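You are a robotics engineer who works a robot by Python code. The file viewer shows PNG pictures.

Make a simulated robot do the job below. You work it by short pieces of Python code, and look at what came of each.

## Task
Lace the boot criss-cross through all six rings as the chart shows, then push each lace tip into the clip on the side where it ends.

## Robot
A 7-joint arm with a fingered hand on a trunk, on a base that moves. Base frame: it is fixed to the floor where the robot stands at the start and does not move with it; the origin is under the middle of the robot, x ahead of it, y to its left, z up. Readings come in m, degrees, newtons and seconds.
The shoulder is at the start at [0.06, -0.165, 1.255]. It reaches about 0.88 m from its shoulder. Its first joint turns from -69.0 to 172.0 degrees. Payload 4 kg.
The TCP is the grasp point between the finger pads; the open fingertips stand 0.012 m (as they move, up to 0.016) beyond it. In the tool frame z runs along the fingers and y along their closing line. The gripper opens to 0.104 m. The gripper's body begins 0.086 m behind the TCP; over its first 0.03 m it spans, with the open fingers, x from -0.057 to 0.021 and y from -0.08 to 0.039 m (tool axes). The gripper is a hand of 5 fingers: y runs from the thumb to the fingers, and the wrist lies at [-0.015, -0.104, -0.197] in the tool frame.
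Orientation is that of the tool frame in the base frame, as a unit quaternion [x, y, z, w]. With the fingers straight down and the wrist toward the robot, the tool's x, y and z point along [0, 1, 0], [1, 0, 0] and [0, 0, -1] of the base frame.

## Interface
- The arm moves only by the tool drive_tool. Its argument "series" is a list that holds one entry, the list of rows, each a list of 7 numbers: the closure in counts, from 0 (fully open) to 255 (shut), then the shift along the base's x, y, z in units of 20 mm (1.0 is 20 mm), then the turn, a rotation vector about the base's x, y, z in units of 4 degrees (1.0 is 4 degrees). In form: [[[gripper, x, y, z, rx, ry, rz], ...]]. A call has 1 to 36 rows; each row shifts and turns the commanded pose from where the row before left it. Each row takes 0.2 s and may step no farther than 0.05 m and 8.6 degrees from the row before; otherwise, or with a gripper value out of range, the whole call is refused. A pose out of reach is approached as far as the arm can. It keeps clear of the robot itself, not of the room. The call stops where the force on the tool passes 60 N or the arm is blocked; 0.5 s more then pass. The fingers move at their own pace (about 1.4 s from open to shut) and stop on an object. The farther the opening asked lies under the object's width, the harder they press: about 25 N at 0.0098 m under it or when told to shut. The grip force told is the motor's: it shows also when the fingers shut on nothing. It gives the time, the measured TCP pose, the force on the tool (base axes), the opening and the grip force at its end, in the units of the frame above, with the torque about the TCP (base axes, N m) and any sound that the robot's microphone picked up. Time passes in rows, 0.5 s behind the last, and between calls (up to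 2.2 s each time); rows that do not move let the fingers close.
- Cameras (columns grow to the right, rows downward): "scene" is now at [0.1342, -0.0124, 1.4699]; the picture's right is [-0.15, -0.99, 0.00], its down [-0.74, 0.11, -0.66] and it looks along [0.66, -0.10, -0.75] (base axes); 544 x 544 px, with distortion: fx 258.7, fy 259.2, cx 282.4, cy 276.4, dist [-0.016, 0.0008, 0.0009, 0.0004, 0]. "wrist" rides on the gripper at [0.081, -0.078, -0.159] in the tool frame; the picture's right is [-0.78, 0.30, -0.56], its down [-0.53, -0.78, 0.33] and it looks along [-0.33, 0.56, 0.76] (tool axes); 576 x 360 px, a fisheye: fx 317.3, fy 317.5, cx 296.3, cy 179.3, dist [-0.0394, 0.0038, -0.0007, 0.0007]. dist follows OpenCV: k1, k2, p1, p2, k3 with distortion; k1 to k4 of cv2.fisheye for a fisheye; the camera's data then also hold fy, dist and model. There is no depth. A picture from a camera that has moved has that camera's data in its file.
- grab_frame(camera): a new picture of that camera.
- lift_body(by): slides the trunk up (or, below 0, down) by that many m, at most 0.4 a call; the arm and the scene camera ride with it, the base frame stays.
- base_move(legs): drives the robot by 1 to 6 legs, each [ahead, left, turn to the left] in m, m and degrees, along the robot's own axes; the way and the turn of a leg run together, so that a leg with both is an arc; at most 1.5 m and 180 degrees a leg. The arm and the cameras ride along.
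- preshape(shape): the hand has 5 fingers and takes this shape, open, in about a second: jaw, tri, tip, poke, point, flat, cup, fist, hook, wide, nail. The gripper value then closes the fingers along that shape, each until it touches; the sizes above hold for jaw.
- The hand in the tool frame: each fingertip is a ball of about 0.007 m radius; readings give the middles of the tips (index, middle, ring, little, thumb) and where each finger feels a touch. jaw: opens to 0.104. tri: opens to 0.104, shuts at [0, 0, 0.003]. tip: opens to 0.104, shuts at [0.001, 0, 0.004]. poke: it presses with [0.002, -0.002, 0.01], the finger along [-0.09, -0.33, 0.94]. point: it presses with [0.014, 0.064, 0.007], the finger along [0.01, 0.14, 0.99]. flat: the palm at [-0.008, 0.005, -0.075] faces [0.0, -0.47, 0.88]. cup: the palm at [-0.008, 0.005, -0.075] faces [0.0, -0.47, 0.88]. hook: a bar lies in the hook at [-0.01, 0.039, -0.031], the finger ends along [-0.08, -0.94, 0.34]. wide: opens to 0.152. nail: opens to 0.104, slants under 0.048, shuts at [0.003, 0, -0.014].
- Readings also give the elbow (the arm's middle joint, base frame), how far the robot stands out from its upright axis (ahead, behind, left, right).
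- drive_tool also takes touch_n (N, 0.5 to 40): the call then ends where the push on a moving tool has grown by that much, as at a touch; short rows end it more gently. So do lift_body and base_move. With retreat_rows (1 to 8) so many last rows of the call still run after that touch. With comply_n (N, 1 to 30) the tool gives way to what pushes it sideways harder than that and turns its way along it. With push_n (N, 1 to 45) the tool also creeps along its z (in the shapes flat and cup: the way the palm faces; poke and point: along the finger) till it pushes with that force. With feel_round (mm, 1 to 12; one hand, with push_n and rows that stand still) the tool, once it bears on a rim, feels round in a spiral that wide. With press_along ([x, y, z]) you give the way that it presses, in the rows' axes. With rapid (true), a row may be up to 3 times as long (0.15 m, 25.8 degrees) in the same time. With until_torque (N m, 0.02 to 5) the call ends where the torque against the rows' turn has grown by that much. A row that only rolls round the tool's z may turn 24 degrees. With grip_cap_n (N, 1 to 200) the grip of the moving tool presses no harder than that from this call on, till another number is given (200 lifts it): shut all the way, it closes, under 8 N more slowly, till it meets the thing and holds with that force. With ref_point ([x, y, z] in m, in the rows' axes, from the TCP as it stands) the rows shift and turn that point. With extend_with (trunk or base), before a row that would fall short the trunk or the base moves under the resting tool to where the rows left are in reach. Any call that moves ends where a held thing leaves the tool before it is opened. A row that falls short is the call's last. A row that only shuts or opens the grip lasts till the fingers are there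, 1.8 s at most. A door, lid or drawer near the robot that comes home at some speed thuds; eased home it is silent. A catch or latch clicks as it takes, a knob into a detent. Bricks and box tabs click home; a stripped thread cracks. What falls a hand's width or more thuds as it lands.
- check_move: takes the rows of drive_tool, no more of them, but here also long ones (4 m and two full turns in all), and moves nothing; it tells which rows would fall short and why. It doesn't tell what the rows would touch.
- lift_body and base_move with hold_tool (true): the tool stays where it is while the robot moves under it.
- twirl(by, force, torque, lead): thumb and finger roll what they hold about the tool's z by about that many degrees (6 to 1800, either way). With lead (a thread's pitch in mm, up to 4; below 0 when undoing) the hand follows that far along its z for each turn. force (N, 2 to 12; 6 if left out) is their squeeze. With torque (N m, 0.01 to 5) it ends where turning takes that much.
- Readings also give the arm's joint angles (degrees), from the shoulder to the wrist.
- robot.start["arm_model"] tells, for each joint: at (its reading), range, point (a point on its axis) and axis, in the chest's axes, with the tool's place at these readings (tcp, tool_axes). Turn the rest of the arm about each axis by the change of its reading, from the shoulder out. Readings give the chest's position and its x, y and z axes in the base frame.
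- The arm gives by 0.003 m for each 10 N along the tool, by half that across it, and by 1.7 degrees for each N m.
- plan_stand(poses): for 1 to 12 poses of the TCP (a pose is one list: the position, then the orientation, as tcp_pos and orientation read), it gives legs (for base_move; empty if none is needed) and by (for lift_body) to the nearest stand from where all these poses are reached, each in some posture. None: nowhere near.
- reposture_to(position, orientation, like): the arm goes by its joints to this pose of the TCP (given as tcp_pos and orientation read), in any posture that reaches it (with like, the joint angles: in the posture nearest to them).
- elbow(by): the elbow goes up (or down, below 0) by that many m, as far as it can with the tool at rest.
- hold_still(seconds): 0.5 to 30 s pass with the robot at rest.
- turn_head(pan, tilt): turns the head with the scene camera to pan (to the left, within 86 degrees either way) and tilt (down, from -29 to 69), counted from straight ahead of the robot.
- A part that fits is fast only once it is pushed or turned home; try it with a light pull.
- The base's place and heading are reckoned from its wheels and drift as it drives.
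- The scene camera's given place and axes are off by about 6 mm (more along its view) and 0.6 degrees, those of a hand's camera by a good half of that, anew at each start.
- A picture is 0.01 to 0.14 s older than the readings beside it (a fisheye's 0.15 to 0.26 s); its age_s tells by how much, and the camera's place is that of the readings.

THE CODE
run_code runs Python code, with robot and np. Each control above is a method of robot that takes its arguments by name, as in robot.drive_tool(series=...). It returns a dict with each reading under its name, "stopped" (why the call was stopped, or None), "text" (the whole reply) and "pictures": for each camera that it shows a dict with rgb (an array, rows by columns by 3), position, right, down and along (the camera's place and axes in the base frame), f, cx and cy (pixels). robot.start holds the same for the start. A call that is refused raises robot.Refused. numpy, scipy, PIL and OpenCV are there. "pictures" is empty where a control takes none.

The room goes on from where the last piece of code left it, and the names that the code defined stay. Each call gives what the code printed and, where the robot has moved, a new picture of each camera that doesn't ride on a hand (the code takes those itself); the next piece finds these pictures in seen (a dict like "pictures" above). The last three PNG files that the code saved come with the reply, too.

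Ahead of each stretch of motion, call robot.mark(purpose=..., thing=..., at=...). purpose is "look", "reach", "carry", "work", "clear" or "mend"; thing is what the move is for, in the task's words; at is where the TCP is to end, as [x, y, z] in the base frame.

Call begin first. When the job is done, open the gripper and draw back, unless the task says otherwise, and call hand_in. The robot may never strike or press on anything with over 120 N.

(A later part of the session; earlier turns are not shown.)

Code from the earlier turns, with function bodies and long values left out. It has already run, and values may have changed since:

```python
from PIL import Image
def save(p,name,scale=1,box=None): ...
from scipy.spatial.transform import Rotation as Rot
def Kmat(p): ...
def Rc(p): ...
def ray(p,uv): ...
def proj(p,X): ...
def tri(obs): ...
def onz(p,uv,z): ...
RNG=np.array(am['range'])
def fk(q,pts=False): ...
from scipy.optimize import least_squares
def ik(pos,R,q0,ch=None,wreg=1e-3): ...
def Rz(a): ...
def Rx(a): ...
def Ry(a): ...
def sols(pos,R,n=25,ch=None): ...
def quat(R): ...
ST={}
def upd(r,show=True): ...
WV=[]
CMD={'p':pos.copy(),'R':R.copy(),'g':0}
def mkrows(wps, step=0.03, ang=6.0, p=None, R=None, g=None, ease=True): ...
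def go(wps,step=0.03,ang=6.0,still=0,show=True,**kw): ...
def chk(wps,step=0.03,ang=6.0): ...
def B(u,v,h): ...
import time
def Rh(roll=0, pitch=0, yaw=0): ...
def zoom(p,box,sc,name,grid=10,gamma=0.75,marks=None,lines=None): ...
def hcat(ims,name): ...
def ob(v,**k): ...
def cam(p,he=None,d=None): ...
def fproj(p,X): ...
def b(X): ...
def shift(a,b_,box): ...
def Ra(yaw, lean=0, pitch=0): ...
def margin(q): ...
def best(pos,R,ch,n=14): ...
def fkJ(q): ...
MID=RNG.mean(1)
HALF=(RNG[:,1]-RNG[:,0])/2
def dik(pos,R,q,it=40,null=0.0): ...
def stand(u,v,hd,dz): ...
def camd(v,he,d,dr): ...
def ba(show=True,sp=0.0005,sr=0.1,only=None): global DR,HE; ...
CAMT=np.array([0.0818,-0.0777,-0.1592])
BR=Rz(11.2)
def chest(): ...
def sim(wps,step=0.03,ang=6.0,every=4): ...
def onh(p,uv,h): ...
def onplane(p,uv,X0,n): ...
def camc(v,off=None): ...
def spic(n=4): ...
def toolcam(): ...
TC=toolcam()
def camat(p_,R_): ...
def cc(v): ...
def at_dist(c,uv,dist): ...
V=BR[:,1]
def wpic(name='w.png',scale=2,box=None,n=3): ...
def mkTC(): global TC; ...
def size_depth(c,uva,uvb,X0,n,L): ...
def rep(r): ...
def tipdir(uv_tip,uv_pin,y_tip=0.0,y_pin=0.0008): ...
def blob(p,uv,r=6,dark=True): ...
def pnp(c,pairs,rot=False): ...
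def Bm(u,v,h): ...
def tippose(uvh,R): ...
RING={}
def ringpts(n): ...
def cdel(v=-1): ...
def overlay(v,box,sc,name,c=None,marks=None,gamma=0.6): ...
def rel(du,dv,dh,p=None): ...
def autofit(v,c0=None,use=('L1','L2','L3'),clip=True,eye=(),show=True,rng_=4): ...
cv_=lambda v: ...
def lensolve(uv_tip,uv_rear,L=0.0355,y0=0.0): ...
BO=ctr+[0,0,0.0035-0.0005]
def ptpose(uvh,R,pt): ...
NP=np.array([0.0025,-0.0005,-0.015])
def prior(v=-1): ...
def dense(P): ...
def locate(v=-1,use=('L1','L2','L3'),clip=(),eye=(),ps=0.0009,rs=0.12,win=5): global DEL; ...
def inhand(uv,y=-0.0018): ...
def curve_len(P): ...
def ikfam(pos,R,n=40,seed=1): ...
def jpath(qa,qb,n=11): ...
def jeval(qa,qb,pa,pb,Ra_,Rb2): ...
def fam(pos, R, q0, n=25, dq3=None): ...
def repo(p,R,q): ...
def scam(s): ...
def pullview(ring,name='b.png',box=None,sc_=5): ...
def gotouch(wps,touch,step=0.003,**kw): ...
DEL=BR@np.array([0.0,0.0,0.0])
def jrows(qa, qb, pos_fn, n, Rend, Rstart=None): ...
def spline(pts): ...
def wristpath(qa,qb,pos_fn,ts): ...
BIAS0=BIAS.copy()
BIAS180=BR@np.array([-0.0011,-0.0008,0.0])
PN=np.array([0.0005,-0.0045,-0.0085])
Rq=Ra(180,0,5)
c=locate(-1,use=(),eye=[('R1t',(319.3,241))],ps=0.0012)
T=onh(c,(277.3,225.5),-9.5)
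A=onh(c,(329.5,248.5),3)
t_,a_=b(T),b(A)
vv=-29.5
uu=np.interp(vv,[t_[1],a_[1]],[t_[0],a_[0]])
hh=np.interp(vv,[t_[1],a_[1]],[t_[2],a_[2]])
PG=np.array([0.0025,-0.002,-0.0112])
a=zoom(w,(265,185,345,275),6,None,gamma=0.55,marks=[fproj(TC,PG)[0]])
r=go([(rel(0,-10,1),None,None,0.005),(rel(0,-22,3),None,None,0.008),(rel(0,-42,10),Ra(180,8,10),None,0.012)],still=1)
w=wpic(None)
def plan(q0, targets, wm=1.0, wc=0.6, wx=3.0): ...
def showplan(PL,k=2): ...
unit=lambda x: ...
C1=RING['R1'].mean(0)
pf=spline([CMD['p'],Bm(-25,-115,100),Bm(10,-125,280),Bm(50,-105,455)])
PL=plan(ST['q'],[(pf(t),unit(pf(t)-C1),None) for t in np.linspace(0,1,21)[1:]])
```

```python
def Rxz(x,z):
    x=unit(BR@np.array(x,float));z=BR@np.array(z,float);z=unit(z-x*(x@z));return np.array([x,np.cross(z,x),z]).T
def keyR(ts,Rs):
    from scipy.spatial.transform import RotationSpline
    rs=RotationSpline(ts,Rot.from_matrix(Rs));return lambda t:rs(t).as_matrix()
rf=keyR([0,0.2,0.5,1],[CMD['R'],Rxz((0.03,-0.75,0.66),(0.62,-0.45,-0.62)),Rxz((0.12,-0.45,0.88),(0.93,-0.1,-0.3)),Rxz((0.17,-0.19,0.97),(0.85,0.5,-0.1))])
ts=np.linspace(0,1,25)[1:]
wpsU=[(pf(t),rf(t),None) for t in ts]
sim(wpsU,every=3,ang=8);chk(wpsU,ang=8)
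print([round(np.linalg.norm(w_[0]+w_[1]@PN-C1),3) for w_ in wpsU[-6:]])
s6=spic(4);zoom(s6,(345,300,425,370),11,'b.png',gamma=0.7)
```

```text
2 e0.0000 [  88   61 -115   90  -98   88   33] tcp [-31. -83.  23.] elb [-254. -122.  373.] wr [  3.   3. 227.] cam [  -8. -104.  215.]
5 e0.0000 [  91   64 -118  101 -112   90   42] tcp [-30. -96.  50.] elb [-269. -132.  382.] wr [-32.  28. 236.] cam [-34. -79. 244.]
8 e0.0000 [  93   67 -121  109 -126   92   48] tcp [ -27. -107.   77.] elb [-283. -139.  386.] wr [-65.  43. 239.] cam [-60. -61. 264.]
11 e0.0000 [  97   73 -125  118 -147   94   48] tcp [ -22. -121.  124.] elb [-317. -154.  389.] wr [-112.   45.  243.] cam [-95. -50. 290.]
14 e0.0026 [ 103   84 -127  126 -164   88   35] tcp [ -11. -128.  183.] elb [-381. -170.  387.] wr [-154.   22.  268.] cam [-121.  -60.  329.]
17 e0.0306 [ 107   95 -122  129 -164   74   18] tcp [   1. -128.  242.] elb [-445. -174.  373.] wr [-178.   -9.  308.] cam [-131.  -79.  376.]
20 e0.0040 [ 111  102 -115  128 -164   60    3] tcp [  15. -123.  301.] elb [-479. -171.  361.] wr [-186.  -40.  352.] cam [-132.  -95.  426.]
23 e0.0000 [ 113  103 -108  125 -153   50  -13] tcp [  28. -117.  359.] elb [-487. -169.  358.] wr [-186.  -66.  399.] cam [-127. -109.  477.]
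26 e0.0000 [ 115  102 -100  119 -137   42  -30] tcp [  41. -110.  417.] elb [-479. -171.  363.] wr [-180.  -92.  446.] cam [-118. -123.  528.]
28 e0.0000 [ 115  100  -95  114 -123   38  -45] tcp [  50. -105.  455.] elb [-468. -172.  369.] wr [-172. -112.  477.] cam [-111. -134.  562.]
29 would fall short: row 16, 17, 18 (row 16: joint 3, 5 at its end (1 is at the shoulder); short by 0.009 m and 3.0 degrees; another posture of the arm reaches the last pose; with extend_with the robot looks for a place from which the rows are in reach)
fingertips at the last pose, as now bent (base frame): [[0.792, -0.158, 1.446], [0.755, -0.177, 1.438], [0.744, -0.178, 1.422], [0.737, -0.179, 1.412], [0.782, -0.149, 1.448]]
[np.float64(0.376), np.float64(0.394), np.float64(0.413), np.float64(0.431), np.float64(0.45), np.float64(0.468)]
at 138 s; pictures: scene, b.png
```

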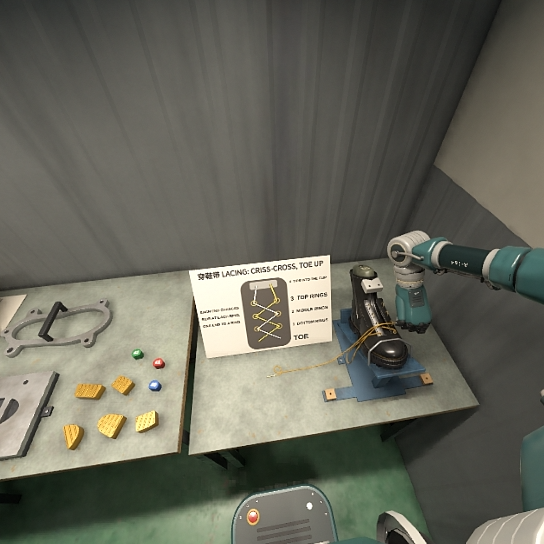

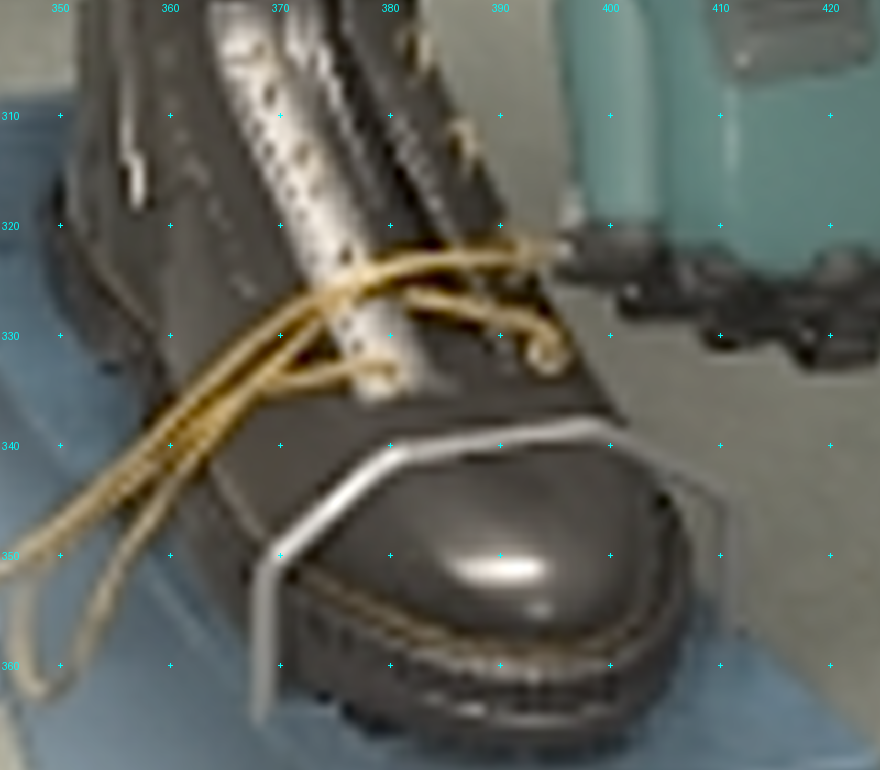

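```python
def track(wps,q,p=None,R=None):
    o,Rb_=chest();out=[]
    for p_,R_,*_ in wps:
        q,e,P=dik(Rb_.T@(p_-o),Rb_.T@R_,q,8);out.append((q,e,o+P@Rb_.T))
    return out
def mkpull(x,C,span,n=16):
    pe=C+unit(Bm(x[4],x[5],450)-C)*span
    pf=spline([CMD['p'],Bm(x[0],x[1],100),Bm(x[2],x[3],270),pe])
    Rs=[CMD['R']]+[Rot.from_rotvec(x[6+3*i:9+3*i],degrees=True).as_matrix()@K0[i] for i in range(3)]
    rf=keyR([0,0.22,0.56,1],Rs)
    return [(pf(t),rf(t),None) for t in np.linspace(0,1,n+1)[1:]]
def pullcost(x,C,span):
    wps=mkpull(x,C,span,12);T=track(wps,ST['q']);c=0;qp=ST['q']
    for (p_,R_,_),(q,e,P) in zip(wps,T):
        al=np.degrees(np.arccos(np.clip(R_[:,0]@unit(p_-C),-1,1)))
        c+=max(0,24-margin(q))**2*0.3+max(0,al-15)**2*0.1+e*3000+max(0,-205-b(p_+R_@CAMT)[1])**2*0.01+max(0,-170-b(P[5])[1])**2*0.01+max(0,-190-b(p_)[1])**2*0.01+np.sum((q-qp)**2)*0.004+max(0,22-q[5])**2*0.1;qp=q
    return c
K0=[Rxz((0.03,-0.75,0.66),(0.62,-0.45,-0.62)),Rxz((0.12,-0.45,0.88),(0.93,0.1,-0.3)),Rxz((0.17,-0.19,0.97),(0.85,0.5,-0.1))]
def rsearch(cost,x,sd,n,seed=0):
    g=np.random.default_rng(seed);c=cost(x);t0=time.time()
    for i in range(n):
        x2=x+sd*g.normal(size=len(x))*(g.random(len(x))<0.35)*(1.2-i/n);c2=cost(x2)
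        if c2<c: x,c=x2,c2
        if time.time()-t0>50: break
    print('cost',round(c,1),i);return x
xU=rsearch(lambda x:pullcost(x,C1,0.465),np.r_[-25,-115,10,-125,50,-105,np.zeros(9)].astype(float),np.r_[np.ones(6)*20,np.ones(9)*8],900)
print(np.round(xU));wpsU=mkpull(xU,C1,0.465,24);sim(wpsU,every=3,ang=8);chk(wpsU,ang=8)
print([round(np.degrees(np.arccos(w_[1][:,0]@unit(w_[0]-C1)))) for w_ in wpsU])
```

```text
cost 2.6 899
[  20. -178.   82. -175.  129. -127.   23.   18.   -1.   10.   34.  -19.    6.   14.  -34.]
2 e0.0000 [  89   64 -113   82  -93   86   17] tcp [ -12. -121.   34.] elb [-268. -131.  375.] wr [ 18. -62. 247.] cam [  11. -166.  222.]
5 e0.0000 [  93   70 -112   85 -102   83   11] tcp [   9. -164.   76.] elb [-298. -146.  388.] wr [  1. -89. 287.] cam [  10. -194.  269.]
8 e0.0000 [  99   73 -111   88 -110   83    5] tcp [  32. -187.  127.] elb [-318. -154.  397.] wr [-11. -94. 326.] cam [  14. -199.  321.]
11 e0.0000 [ 104   75 -110   93 -118   83    1] tcp [  55. -190.  187.] elb [-330. -158.  405.] wr [-20. -82. 368.] cam [  18. -182.  379.]
14 e0.0000 [ 108   76 -108   97 -125   84   -2] tcp [  76. -180.  251.] elb [-336. -159.  413.] wr [-30. -63. 410.] cam [  17. -156.  435.]
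17 e0.0000 [ 112   76 -106  101 -130   83   -4] tcp [  94. -163.  312.] elb [-339. -159.  420.] wr [-41. -44. 446.] cam [  11. -130.  486.]
20 e0.0000 [ 115   76 -104  104 -135   81   -6] tcp [ 108. -143.  372.] elb [-339. -159.  426.] wr [-51. -27. 477.] cam [   1. -105.  530.]
23 e0.0000 [ 118   75 -102  105 -140   78   -7] tcp [ 121. -122.  430.] elb [-337. -157.  433.] wr [-59. -13. 505.] cam [ -8. -81. 570.]
24 every row is in reach
fingertips at the last pose, as now bent (base frame): [[0.861, -0.157, 1.422], [0.818, -0.15, 1.423], [0.806, -0.143, 1.411], [0.798, -0.138, 1.403], [0.858, -0.143, 1.427]]
[5, 6, 9, 11, 12, 12, 13, 13, 13, 13, 14, 14, 14, 14, 14, 15, 15, 15, 15, 15, 15, 15, 15, 15]
at 138 s; pictures: scene
```

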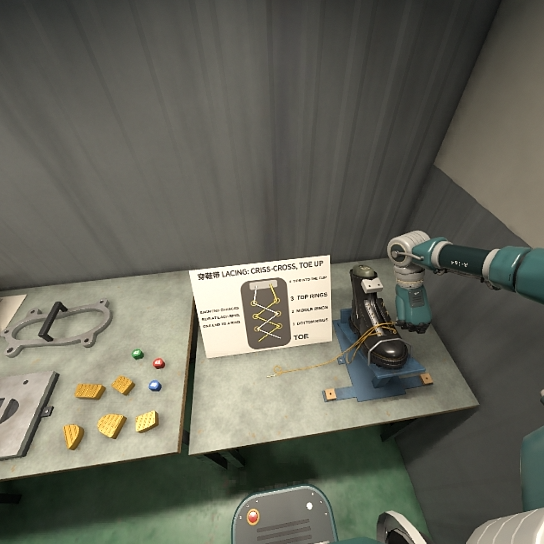

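```python
robot.mark(purpose='work',thing='the lace through the bottom right ring',at=wpsU[-1][0].tolist())
r=go(wpsU[:22],ang=8,still=1);rep(r)
w=wpic(None);a=zoom(w,(265,185,345,275),5,None,gamma=0.55,marks=[fproj(TC,PG)[0]])
s6=spic(4);hcat([a,zoom(s6,(345,290,425,370),10,None,gamma=0.7)],'b.png')
print(np.linalg.norm(ST['p']+ST['R']@PN-C1))
```

```text
t 143.0 stop None p [0.8656, -0.1654, 1.3787] F [0.5, 0.8, -0.4] w 0.0 g 2.6 q [114.8, 75.9, -101.3, 104.8, -136.7, 81.2, -6.6] elb [0.4245, -0.2682, 1.4139]
  err mm [-0.5 -0.9  1. ] deg [ 0.08  0.17 -0.12]
    moment: [-0.04, -0.04, 0.01]
    width: 0.0
    grasp_force: 2.6
    fingertips: [[0.0052, 0.0047, -0.0132], [-0.0084, -0.0048, -0.0528], [-0.0249, -0.0063, -0.0612], [-0.0358, -0.0074, -0.0668], [0.0027, -0.0095, -0.0146]]
    touch: [[0.0014, -0.0017, -0.0086], -, -, -, [0.0021, -0.0042, -0.0104]]
WV 53 given-cmd [ 0.4  0.1 -0.1]
0.43260032912686935
at 143 s; pictures: scene, b.png
```

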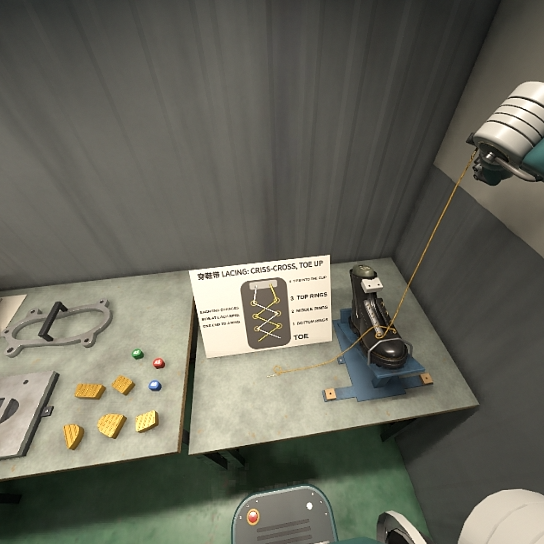

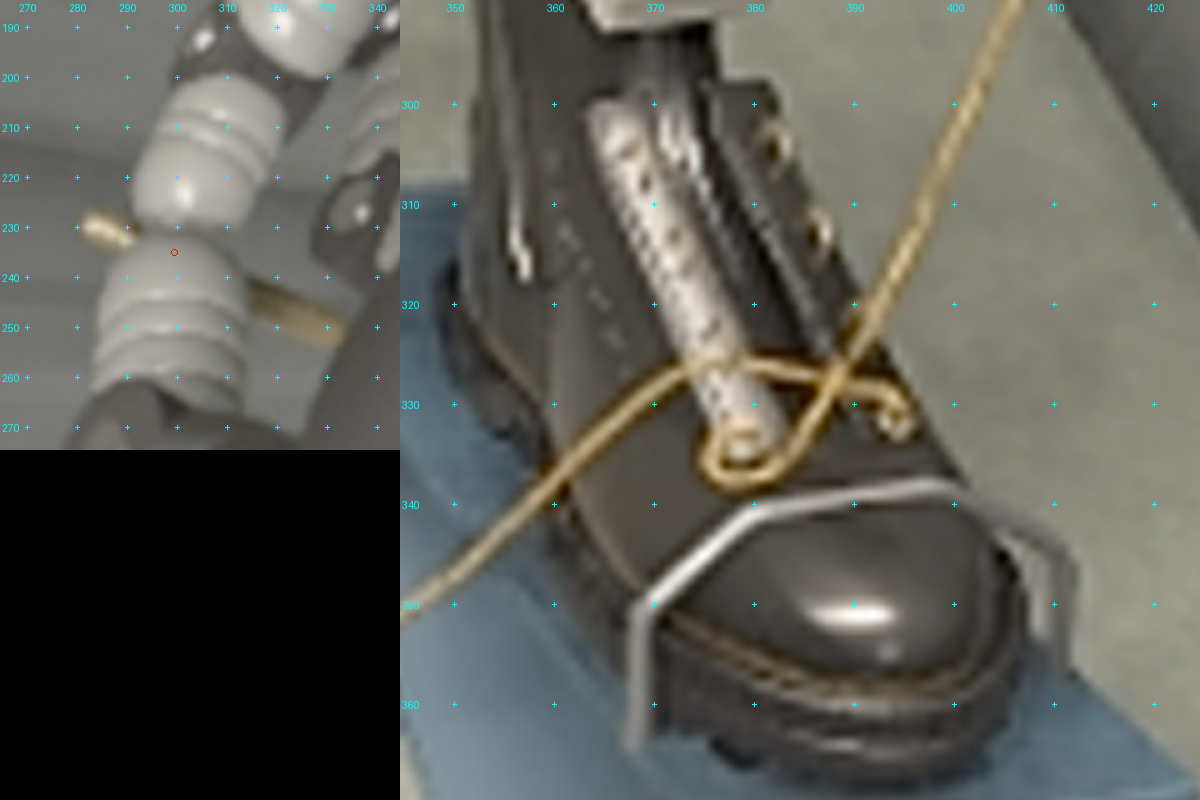

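```python
import time
print(ST['p'],ST['q'],CMD['g'])
print(len(wpsU))
for w in wpsU[20:]: print(np.round(w[0],4),np.round(b(w[0]),1), np.linalg.norm(w[0]-C1))
```

```text
[ 0.8656 -0.1654  1.3787] [ 114.8   75.9 -101.3  104.8 -136.7   81.2   -6.6] 255
24
[ 0.8631 -0.1722  1.3583] [ 108.2 -143.   371.6] 0.41343088477063533
[ 0.8661 -0.1645  1.3777] [ 112.7 -136.1  391. ] 0.4304085007725828
[ 0.869  -0.1568  1.397 ] [ 117.  -129.1  410.4] 0.4475843248456756
[ 0.8718 -0.149   1.4162] [ 121.3 -122.   429.6] 0.4650000000000001
at 143 s; pictures: none, as the robot has not moved
```

```python
print(RNG); print(BO, BIAS0@BR*1000, BIAS180@BR*1000, DEL@BR*1000)
s=spic(4); Image.fromarray(s['rgb']).resize((1088,1088),Image.BICUBIC).save('s.png')
zoom(s,(330,250,450,390),7,'b.png',gamma=0.8,grid=20)
```

```text
[[ -66.  170.]
 [ -23.  147.]
 [-147.  147.]
 [   2.  144.]
 [-164.  164.]
 [-115.  115.]
 [-172.  172.]]
[ 0.7292 -0.0529  0.9866] [ 2.8 -1.7  0.8] [-1.1 -0.8  0. ] [ 1.0144 -0.6149 -2.2354]
at 143 s; pictures: s.png, b.png
```

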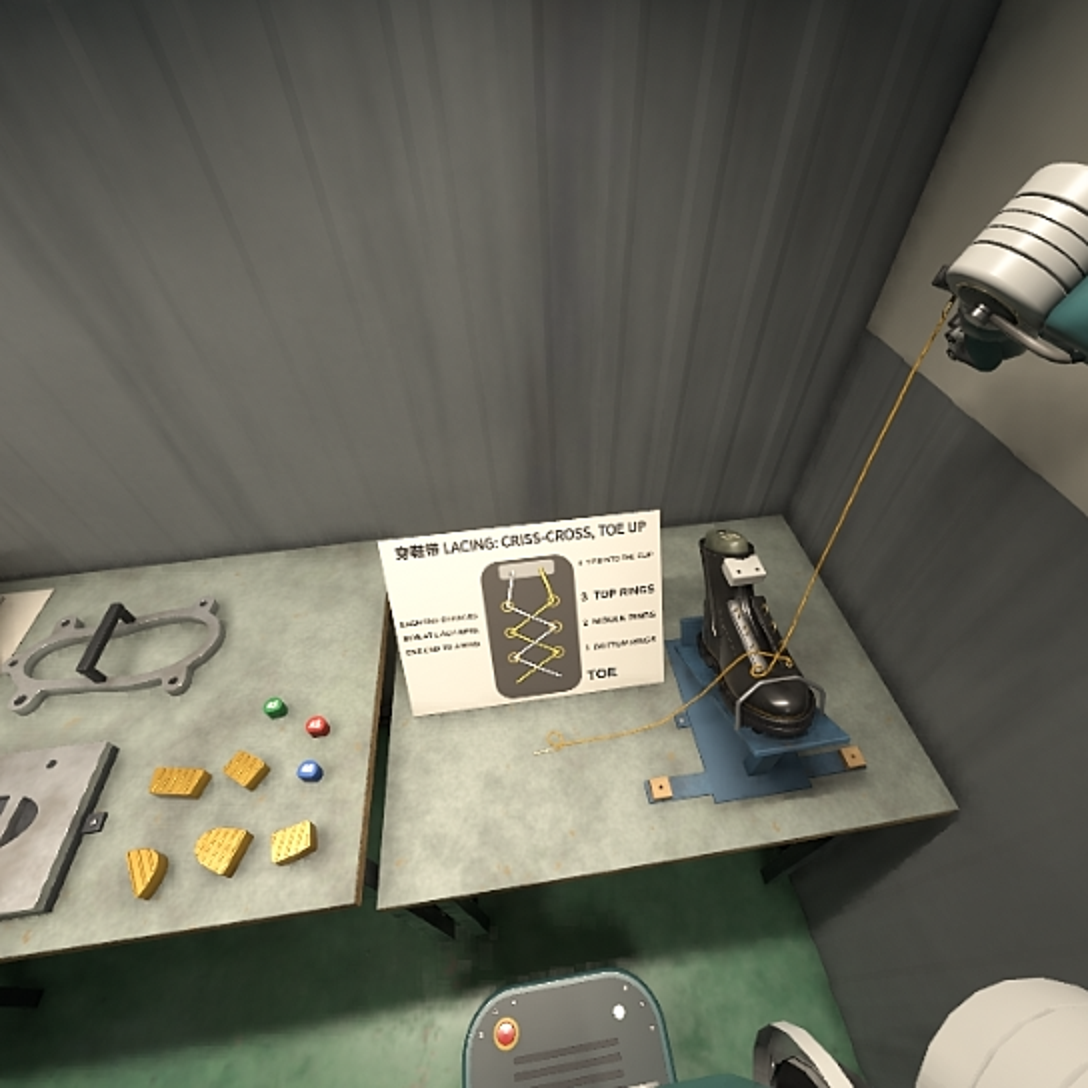

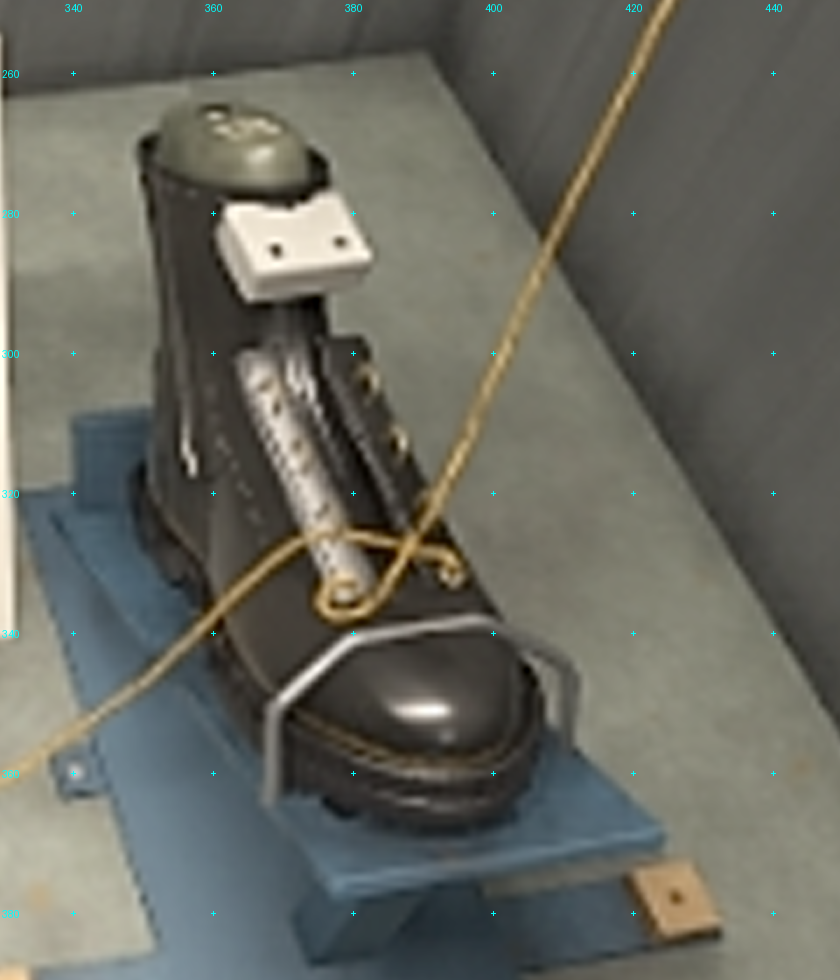

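```python
robot.mark(purpose='work',thing='lace end from the left eyelet, pulled through the bottom right ring',at=wpsU[-1][0].tolist())
r=go(wpsU[22:],still=2);rep(r)
s=spic(4);zoom(s,(350,295,420,355),12,'b.png',gamma=0.8,grid=20)
print(np.linalg.norm(ST['p']+ST['R']@PN-C1))
```

```text
t 144.3 stop None p [0.8733, -0.1495, 1.4149] F [0.8, 0.3, 0.0] w 0.0 g 3.2 q [119.0, 75.1, -103.5, 105.6, -139.7, 78.1, -6.9] elb [0.4243, -0.2667, 1.4212]
  err mm [ 1.5 -0.5 -1.3] deg [-0.21 -0.09  0.08]
    mean force: [0.15, 0.22, 0.22]
    moment: [0.01, -0.04, 0.04]
    width: 0.0
    grasp_force: 3.2
    fingertips: [[0.0052, 0.0047, -0.0132], [-0.0084, -0.0048, -0.0528], [-0.0249, -0.0063, -0.0612], [-0.0358, -0.0074, -0.0668], [0.0027, -0.0095, -0.0146]]
    touch: [[0.0007, -0.0007, -0.009], -, -, -, [0.002, -0.0032, -0.0102]]
0.46491962469347897
at 145 s; pictures: scene, b.png
```

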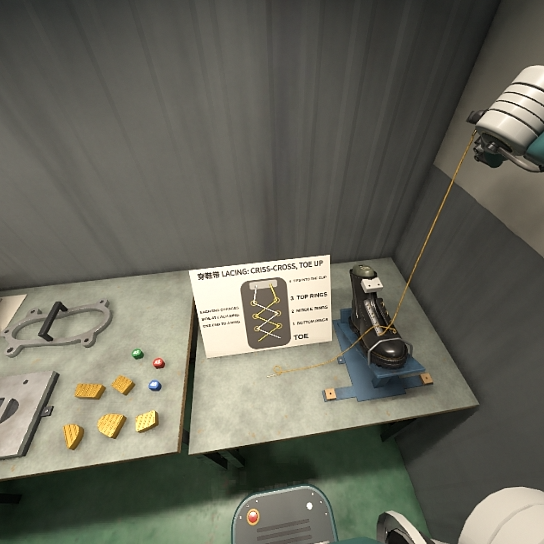

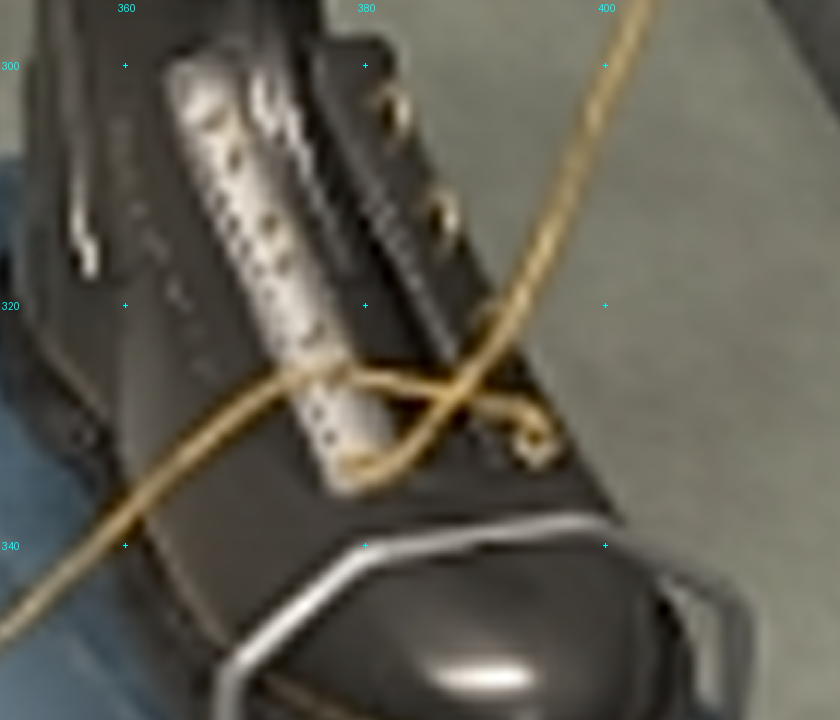

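```python
d=unit(CMD['p']-C1);pe=CMD['p']+d*0.014
robot.mark(purpose='work',thing='lace end from the left eyelet, drawn snug',at=pe.tolist())
r=gotouch([(pe,None,None)],1.2,step=0.004);rep(r)
s=spic(4);zoom(s,(350,295,420,355),12,'b.png',gamma=0.8,grid=20)
print(np.linalg.norm(ST['p']+ST['R']@PN-C1))
w=wpic('w.png')
```

```text
t 145.8 stop None p [0.8781, -0.151, 1.4283] F [-0.3, 0.6, -0.8] w 0.0 g 3.2 q [119.6, 74.0, -102.5, 103.6, -138.5, 78.4, -8.7] elb [0.4287, -0.2641, 1.4257]
    moment: [-0.02, 0.02, -0.04]
    width: 0.0
    grasp_force: 3.2
    fingertips: [[0.0052, 0.0047, -0.0132], [-0.0084, -0.0048, -0.0528], [-0.0249, -0.0063, -0.0612], [-0.0358, -0.0074, -0.0668], [0.0027, -0.0095, -0.0146]]
    touch: [[0.0014, -0.0014, -0.0086], -, -, -, [0.0021, -0.0038, -0.0103]]
0.47921498457594364
WV 54 given-cmd [1.9 1.8 0.2]
at 146 s; pictures: scene, b.png, w.png
```

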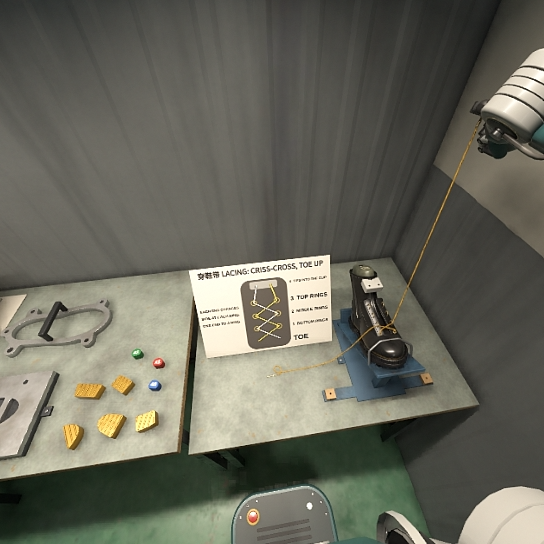

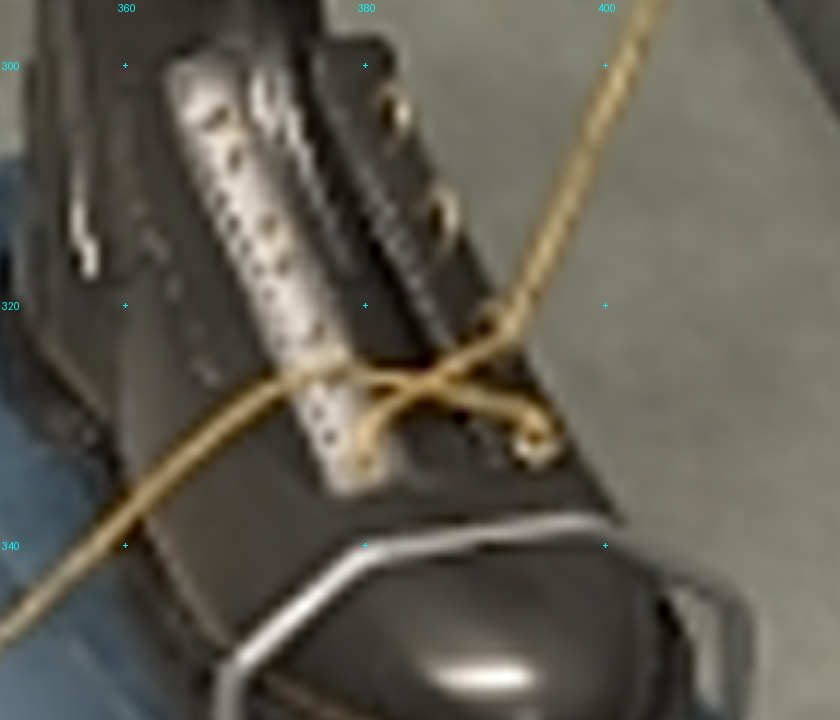

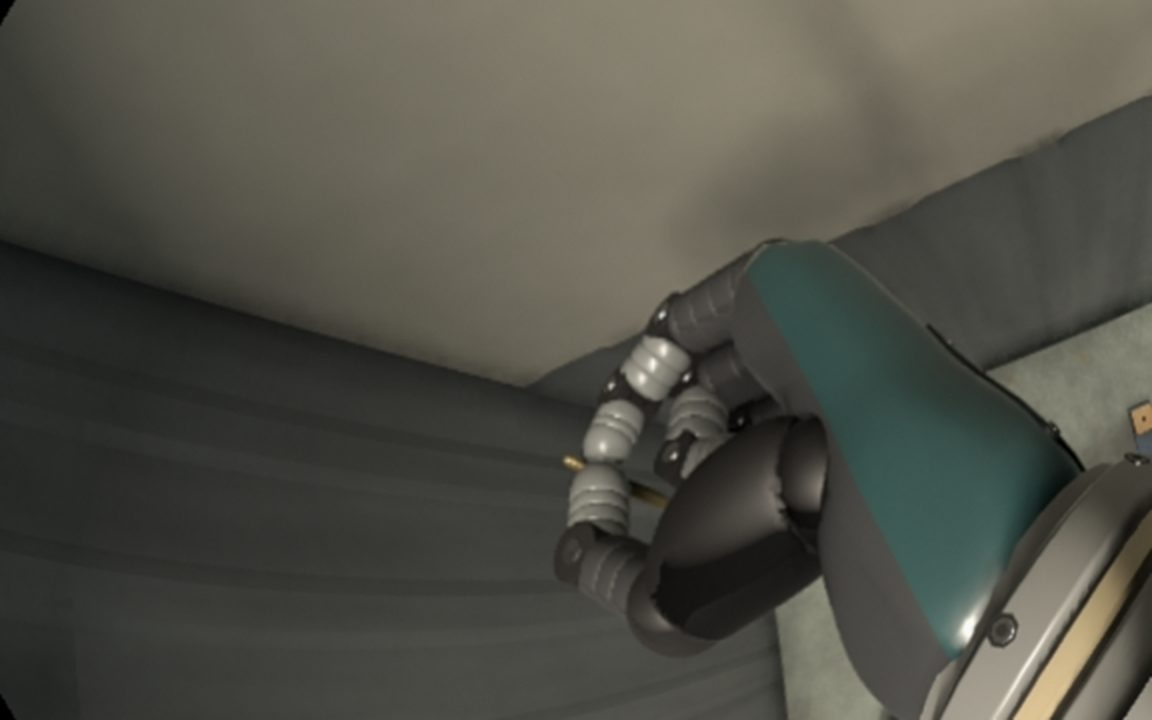

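```python
print(np.round(ST['R'].T@BR,2), b(ST['p']))
o,Rb_=chest();print(b(o))
Rt=Ra(-12,0,5);pt=Bm(-8,-10,40)
g=np.random.default_rng(0);sols=[]
for i in range(60):
    q0=MID+HALF*g.uniform(-.8,.8,7);q,e,P=dik(Rb_.T@(pt-o),Rb_.T@Rt,q0,60,null=0.3)
    if e<1e-3: sols.append(q)
sols.sort(key=lambda q:np.abs(q-ST['q']).sum())
for q in sols[::2]: print(np.round(q).astype(int),round(margin(q)),round(np.abs(q-ST['q']).sum()))
```

```text
[[ 0.18 -0.43  0.88]
 [-0.14 -0.9  -0.41]
 [ 0.97 -0.04 -0.22]] [ 127.0538 -125.1508  441.6778]
[-491.8432  330.9466  387.1778]
[  58   82  -85  116 -150   46 -105] 14 241
[   8   75  -29  116 -148   53 -119] 16 345
[   5   74  -24  116 -148   54 -121] 16 354
[ 66  82 -94 116  29 -46  76] 28 460
[ 61  82 -89 116  30 -46  75] 28 469
[ 60  82 -88 116  30 -46  75] 28 472
[ -56  109   18  116 -158   38  -80] 6 477
[ 55  82 -82 116  30 -47  74] 28 482
[ 24  80 -47 116  31 -50  67] 28 543
[ -3  35  11 116  26 -75  19] 28 632
[ -1  27  15 116  23 -78  11] 28 635
[  5  12  24 116  16 -84  -5] 28 636
[  7   8  27 116  14 -85 -10] 28 638
[  97  -18  128  116  -31  -64 -113] 5 711
[  97  -18  128  116  -31  -64 -113] 5 712
[-52 117   9 116  16 -36 112] 14 728
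[-52 117   9 116  16 -36 113] 14 728
[100 -15 131 116 148  62  63] 8 731
[100 -15 131 116 148  62  63] 8 731
[100 -15 131 116 148  62  63] 8 731
at 146 s; pictures: none, as the robot has not moved
```

```python
qf=np.array([58,82,-85,116,-150,46,-105.])
def showfam(p,R,q0,k=2):
    F=fam(p,R,q0);F.sort(key=lambda q:q[2])
    for q in F[::k]:
        P=fkJ(q)[3];print('  ',np.round(q).astype(int),round(margin(q)),'elb',np.round(b(o+Rb_@P[3])))
for nm,p,R in [('thread',Bm(-5,-5,-10),Ra(-12,0,5)),('lean-20',Bm(-5,-15,-10),Ra(-12,-20,5)),('pull mid',Bm(10,230,100),Ra(0,0,0)),('pull end',Bm(25,440,90),Ra(0,0,0)),('table',Bm(0,300,-211),Ra(0,0,0))]:
    print(nm);showfam(p,R,qf,3)
```

```text
thread
   [  85   75 -124  111 -162   41  -87] 2 elb [-331. -158.  366.]
   [  66   77 -102  111 -160   43  -94] 4 elb [-348. -161.  344.]
   [  47   77  -80  111 -158   44 -100] 6 elb [-361. -161.  324.]
   [  28   76  -58  111 -157   46 -107] 7 elb [-376. -158.  301.]
   [  11   71  -36  111 -155   49 -116] 9 elb [-394. -151.  268.]
   [  -2   61  -17  111 -154   54 -130] 10 elb [-419. -126.  213.]
   [  -6   45   -1  111 -155   61 -148] 9 elb [-437.  -72.  143.]
   [  -4   27   11  111 -159   69 -167] 5 elb [-434.    9.   84.]
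lean-20
pull mid
   [ 120   32 -145  122 -136   49  -68] 2 elb [-170.   -4.  519.]
   [ 107   43 -128  122 -136   60  -82] 19 elb [-181.  -53.  451.]
   [  91   49 -108  122 -138   69  -93] 22 elb [-195.  -77.  383.]
   [  73   51  -88  122 -141   77 -103] 22 elb [-211.  -83.  320.]
   [  56   48  -67  122 -145   84 -112] 19 elb [-229.  -73.  257.]
   [  40   41  -48  122 -151   91 -124] 13 elb [-250.  -44.  192.]
   [  28   29  -32  122 -161   98 -139] 3 elb [-275.   10.  129.]
pull end
   [ 123  -14 -145  101 -111   39  -53] 2 elb [-150.  258.  552.]
   [ 112   -1 -132  101 -118   55  -63] 15 elb [-113.  187.  500.]
   [  98    8 -116  101 -126   70  -73] 31 elb [-97. 136. 426.]
   [  83   13 -100  101 -136   82  -84] 28 elb [-101.  110.  343.]
   [  68   13  -83  101 -148   92  -97] 16 elb [-122.  108.  262.]
   [  53   10  -67  101 -161   99 -111] 3 elb [-157.  129.  191.]
table
at 146 s; pictures: none, as the robot has not moved
```

```python
w=WV[-1]
zoom(w,(260,205,350,270),10,'a.png',gamma=0.6)
Tp=inhand((282.5,230),-0.0026);Tr=inhand((332,250),-0.0026)
BIAS=BIAS0;DEL=BIAS0.copy()
RL=Ra(-20,0,5);pL=Bm(-7,0,24)-DEL-RL@Tp
print('target');showfam(pL,RL,np.array([60,82,-88,116,30,-46,75.]),2)
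for nm,p,R in [('lean-20',Bm(-5,-15,-8),Ra(-15,-20,5)),('in',Bm(0,12,-12),Ra(0,3,5)),('pull mid',Bm(10,230,100),Ra(0,0,0)),('table',Bm(0,300,-211),Ra(0,0,0))]:
    print(nm);showfam(p,R,np.array([60,82,-88,116,30,-46,75.]),3)
```

```text
in hand [11.7 -2.6 -6.9]
in hand [-18.5  -2.6 -17.1]
target
   [ 102   74 -140  116   21  -47  101] 7 elb [-328. -157.  393.]
   [  90   77 -125  116   22  -49   96] 22 elb [-341. -161.  374.]
   [  77   79 -111  116   23  -50   92] 28 elb [-350. -163.  360.]
   [ 64  79 -96 116  23 -51  88] 28 elb [-358. -163.  347.]
   [ 51  79 -81 116  24 -52  85] 28 elb [-365. -163.  335.]
   [ 38  78 -66 116  24 -53  82] 28 elb [-373. -163.  322.]
   [ 25  77 -52 116  24 -55  78] 28 elb [-382. -160.  306.]
   [ 13  73 -37 116  25 -57  73] 28 elb [-393. -156.  283.]
   [  3  68 -23 116  25 -60  66] 28 elb [-407. -145.  251.]
   [ -3  59 -11 116  24 -64  55] 28 elb [-423. -122.  205.]
   [ -5  47  -2 116  22 -68  43] 28 elb [-433.  -83.  154.]
   [ -4  35   6 116  19 -73  30] 28 elb [-434.  -32.  109.]
   [ -2  23  14 116  15 -77  18] 28 elb [-424.   28.   75.]
   [  2  12  21 116  10 -79   5] 28 elb [-404.   91.   56.]
   [  7   1  29 116   5 -81  -8] 24 elb [-375.  153.   51.]
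   [ 13  -9  38 116   0 -82 -21] 14 elb [-340.  209.   62.]
   [ 21 -17  47 116  -5 -81 -33] 6 elb [-302.  256.   85.]
lean-20
   [  98   60 -142  112   21  -63   98] 5 elb [-250. -120.  396.]
   [  82   66 -121  112   20  -67   88] 26 elb [-282. -137.  354.]
   [ 64  69 -99 112  18 -70  80] 32 elb [-306. -142.  320.]
   [ 45  68 -76 112  16 -72  72] 32 elb [-327. -142.  288.]
   [ 28  65 -54 112  13 -74  64] 32 elb [-349. -134.  250.]
   [ 12  57 -33 112   9 -76  53] 32 elb [-375. -113.  200.]
   [  3  44 -15 112   3 -78  37] 32 elb [-400.  -64.  138.]
   [  0  27  -1 112  -4 -77  18] 32 elb [-412.   14.   83.]
   [  2   9  12 112 -11 -75  -1] 32 elb [-401.  109.   52.]
   [  8  -7  25 112 -17 -71 -20] 16 elb [-370.  204.   54.]
   [ 17 -22  40 112 -21 -65 -38] 1 elb [-325.  282.   85.]
in
   [  98   72 -140  109   15  -27   92] 7 elb [-317. -154.  386.]
   [  82   76 -120  109   21  -29   80] 27 elb [-337. -159.  361.]
   [ 63  78 -98 109  26 -31  72] 35 elb [-352. -161.  341.]
   [ 44  77 -77 109  29 -33  64] 35 elb [-365. -161.  322.]
   [ 26  75 -55 109  32 -35  57] 35 elb [-379. -158.  299.]
   [  9  70 -33 109  35 -40  46] 35 elb [-397. -150.  265.]
   [ -2  60 -14 109  38 -47  32] 35 elb [-420. -124.  209.]
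   [ -5  44   1 109  37 -57  15] 35 elb [-435.  -68.  140.]
   [ -3  26  13 109  33 -68  -2] 35 elb [-427.   12.   83.]
   [  4  10  25 109  25 -77 -19] 33 elb [-395.  103.   54.]
   [ 13  -5  38 109  16 -84 -37] 18 elb [-344.  185.   58.]
pull mid
   [ 118   35 -142  122   44  -51  108] 5 elb [-172.  -17.  504.]
   [ 104   45 -124  122   44  -62   95] 22 elb [-184.  -60.  435.]
   [  87   50 -104  122   42  -71   85] 22 elb [-199.  -80.  369.]
   [ 69  50 -83 122  38 -78  75] 22 elb [-215.  -82.  306.]
   [ 52  47 -63 122  34 -86  65] 22 elb [-233.  -69.  243.]
   [ 37  39 -44 122  27 -93  53] 22 elb [-256.  -35.  177.]
   [ 26  26 -29 122  17 -99  37] 16 elb [-280.   26.  117.]
   [  20   11  -16  122    5 -103   20] 12 elb [-302.  109.   78.]
   [  17   -6   -6  122   -8 -102    2] 13 elb [-318.  203.   68.]
table
   [  70   11 -143   80   16  -48  133] 4 elb [-122.  116.  258.]
   [  61   20 -124   80   12  -52  115] 23 elb [-156.   68.  216.]
   [  48   25 -104   80    6  -54   99] 43 elb [-201.   42.  172.]
   [ 35  26 -83  80   1 -54  83] 49 elb [-251.   38.  129.]
   [ 22  22 -62  80  -4 -54  67] 45 elb [-304.   57.   91.]
   [ 11  14 -42  80 -10 -52  50] 37 elb [-354.   99.   62.]
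   [  4   3 -24  80 -15 -49  31] 26 elb [-393.  161.   48.]
   [  0 -11  -7  80 -18 -45  12] 12 elb [-414.  234.   53.]
at 146 s; pictures: a.png
```

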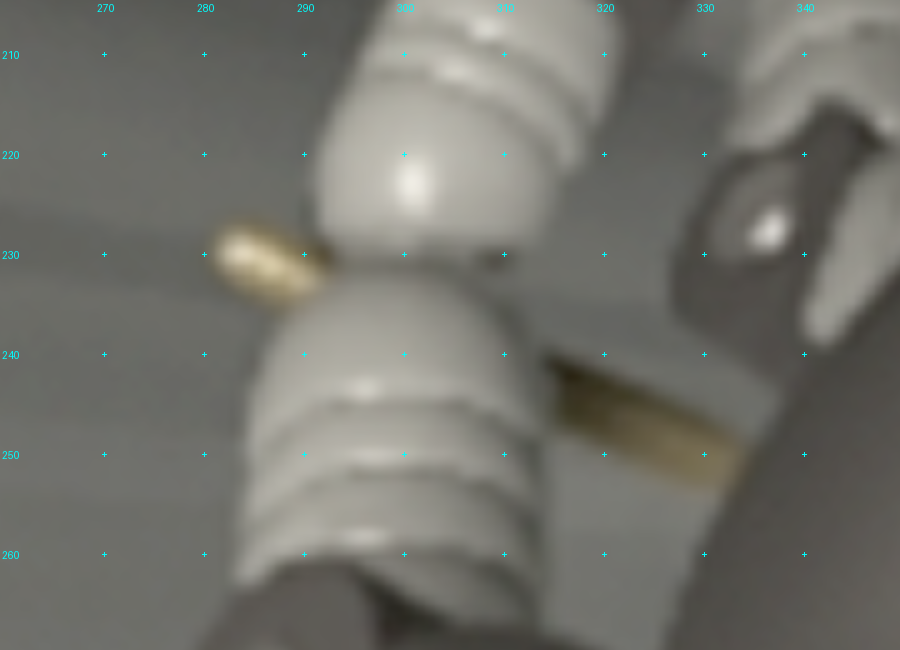

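```python
qa=ST['q'].copy()
pE=Bm(-22,-55,45);RE=Ra(-20,0,5)
qb,e,_=dik(Rb_.T@(pE-o),Rb_.T@RE,np.array([72,79,-105,116,23,-50,90.]),60);print(np.round(qb),e)
pf=spline([CMD['p'],Bm(85,-130,340),Bm(25,-125,220),Bm(-15,-100,105),pE])
ts=np.linspace(0,1,25)[1:]
WP=wristpath(qa,qb,pf,ts)
for t,(p,R,q) in zip(ts,WP):
    P=fkJ(q)[3]
    print('%.2f'%t,np.round(b(p)),np.round(q).astype(int),'x',np.round(R[:,0]@BR,2),'z',np.round(R[:,2]@BR,2),'cam',np.round(b(p+R@CAMT)),'wr',np.round(b(o+Rb_@P[5])),'span %.3f'%np.linalg.norm(p-C1))
```

```text
[  76.   87. -104.  116.   30.  -46.   80.] 6.652274997059273e-11
0.04 [ 119. -126.  425.] [ 120   77 -103  104 -131   73   -5] x [ 0.17 -0.59  0.79] z [ 0.98  0.02 -0.19] cam [ -15. -115.  566.] wr [-67. -37. 512.] span 0.461
0.08 [ 113. -127.  408.] [ 120   81 -103  104 -124   68   -1] x [ 0.15 -0.73  0.67] z [ 0.99  0.07 -0.15] cam [ -26. -144.  543.] wr [-77. -58. 504.] span 0.443
0.12 [ 106. -128.  390.] [ 119   84 -103  104 -117   63    2] x [ 0.13 -0.85  0.52] z [ 0.99  0.09 -0.11] cam [ -37. -171.  515.] wr [-87. -79. 492.] span 0.426
0.17 [  99. -129.  373.] [ 118   87 -103  104 -110   58    6] x [ 0.11 -0.93  0.34] z [ 0.99  0.09 -0.06] cam [ -48. -194.  483.] wr [-96. -98. 478.] span 0.408
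0.21 [  92. -130.  356.] [ 116   90 -103  104 -103   53   10] x [ 0.08 -0.99  0.14] z [ 1.    0.08 -0.02] cam [ -59. -211.  448.] wr [-105. -115.  461.] span 0.391
0.25 [  85. -130.  339.] [ 113   92 -103  104  -96   47   14] x [ 0.04 -1.   -0.06] z [1.   0.04 0.01] cam [ -72. -223.  411.] wr [-114. -129.  443.] span 0.373
0.29 [  77. -130.  323.] [ 111   95 -103  104  -89   42   17] x [-0.   -0.97 -0.26] z [ 1.   -0.01  0.02] cam [ -84. -228.  373.] wr [-123. -140.  423.] span 0.356
0.33 [  69. -130.  306.] [ 108   97 -103  104  -82   37   21] x [-0.05 -0.9  -0.44] z [ 1.   -0.07  0.02] cam [ -98. -226.  337.] wr [-132. -149.  402.] span 0.338
0.38 [  60. -129.  290.] [ 104   99 -103  105  -75   32   25] x [-0.11 -0.79 -0.61] z [ 0.99 -0.13 -0.  ] cam [-112. -219.  302.] wr [-142. -154.  382.] span 0.321
0.42 [  52. -129.  274.] [ 101  100 -103  106  -68   27   28] x [-0.16 -0.65 -0.74] z [ 0.98 -0.2  -0.04] cam [-127. -207.  271.] wr [-152. -156.  363.] span 0.304
0.46 [  43. -128.  257.] [  97  101 -103  107  -61   21   32] x [-0.22 -0.48 -0.85] z [ 0.96 -0.26 -0.1 ] cam [-141. -190.  244.] wr [-161. -156.  344.] span 0.287
0.50 [  35. -127.  241.] [  94  102 -103  108  -54   16   36] x [-0.27 -0.3  -0.91] z [ 0.93 -0.32 -0.18] cam [-154. -170.  222.] wr [-170. -153.  327.] span 0.269
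0.54 [  27. -125.  224.] [  90  103 -103  110  -47   11   39] x [-0.32 -0.1  -0.94] z [ 0.89 -0.37 -0.26] cam [-166. -147.  205.] wr [-178. -148.  311.] span 0.252
0.58 [  19. -124.  206.] [  87  103 -103  111  -40    6   43] x [-0.35  0.1  -0.93] z [ 0.84 -0.4  -0.36] cam [-176. -123.  192.] wr [-185. -142.  297.] span 0.235
0.62 [  12. -122.  189.] [  84  103 -103  113  -33    1   47] x [-0.36  0.29 -0.89] z [ 0.79 -0.42 -0.46] cam [-182.  -99.  183.] wr [-190. -134.  284.] span 0.217
0.67 [   5. -120.  171.] [  81  103 -103  114  -26   -4   51] x [-0.35  0.47 -0.81] z [ 0.72 -0.42 -0.55] cam [-185.  -75.  179.] wr [-194. -125.  273.] span 0.200
0.71 [  -2. -117.  154.] [  79  102 -104  115  -19  -10   54] x [-0.32  0.62 -0.71] z [ 0.64 -0.41 -0.65] cam [-184.  -53.  178.] wr [-196. -115.  264.] span 0.183
0.75 [  -7. -113.  137.] [  77  101 -104  116  -12  -15   58] x [-0.27  0.76 -0.6 ] z [ 0.56 -0.38 -0.73] cam [-179.  -32.  179.] wr [-196. -105.  256.] span 0.165
0.79 [ -12. -107.  120.] [  76  100 -104  117   -5  -20   62] x [-0.19  0.86 -0.47] z [ 0.48 -0.34 -0.81] cam [-171.  -13.  183.] wr [-193.  -94.  250.] span 0.148
0.83 [-15. -99. 104.] [  75   98 -104  118    2  -25   65] x [-0.1   0.93 -0.35] z [ 0.4  -0.28 -0.87] cam [-158.    4.  187.] wr [-188.  -82.  245.] span 0.130
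0.88 [-18. -90.  89.] [  75   96 -104  118    9  -30   69] x [-0.    0.97 -0.23] z [ 0.32 -0.21 -0.92] cam [-143.   18.  192.] wr [-180.  -70.  241.] span 0.112
0.92 [-20. -79.  74.] [  75   93 -104  118   16  -35   73] x [ 0.11  0.99 -0.12] z [ 0.24 -0.14 -0.96] cam [-124.   30.  197.] wr [-170.  -58.  238.] span 0.094
0.96 [-21. -67.  59.] [  75   90 -104  117   23  -41   77] x [ 0.22  0.97 -0.03] z [ 0.17 -0.07 -0.98] cam [-104.   40.  199.] wr [-157.  -45.  235.] span 0.075
1.00 [-22. -55.  45.] [  76   87 -104  116   30  -46   80] x [0.34 0.94 0.03] z [ 0.09  0.   -1.  ] cam [-81.  48. 200.] wr [-142.  -33.  232.] span 0.056
at 146 s; pictures: none, as the robot has not moved
```

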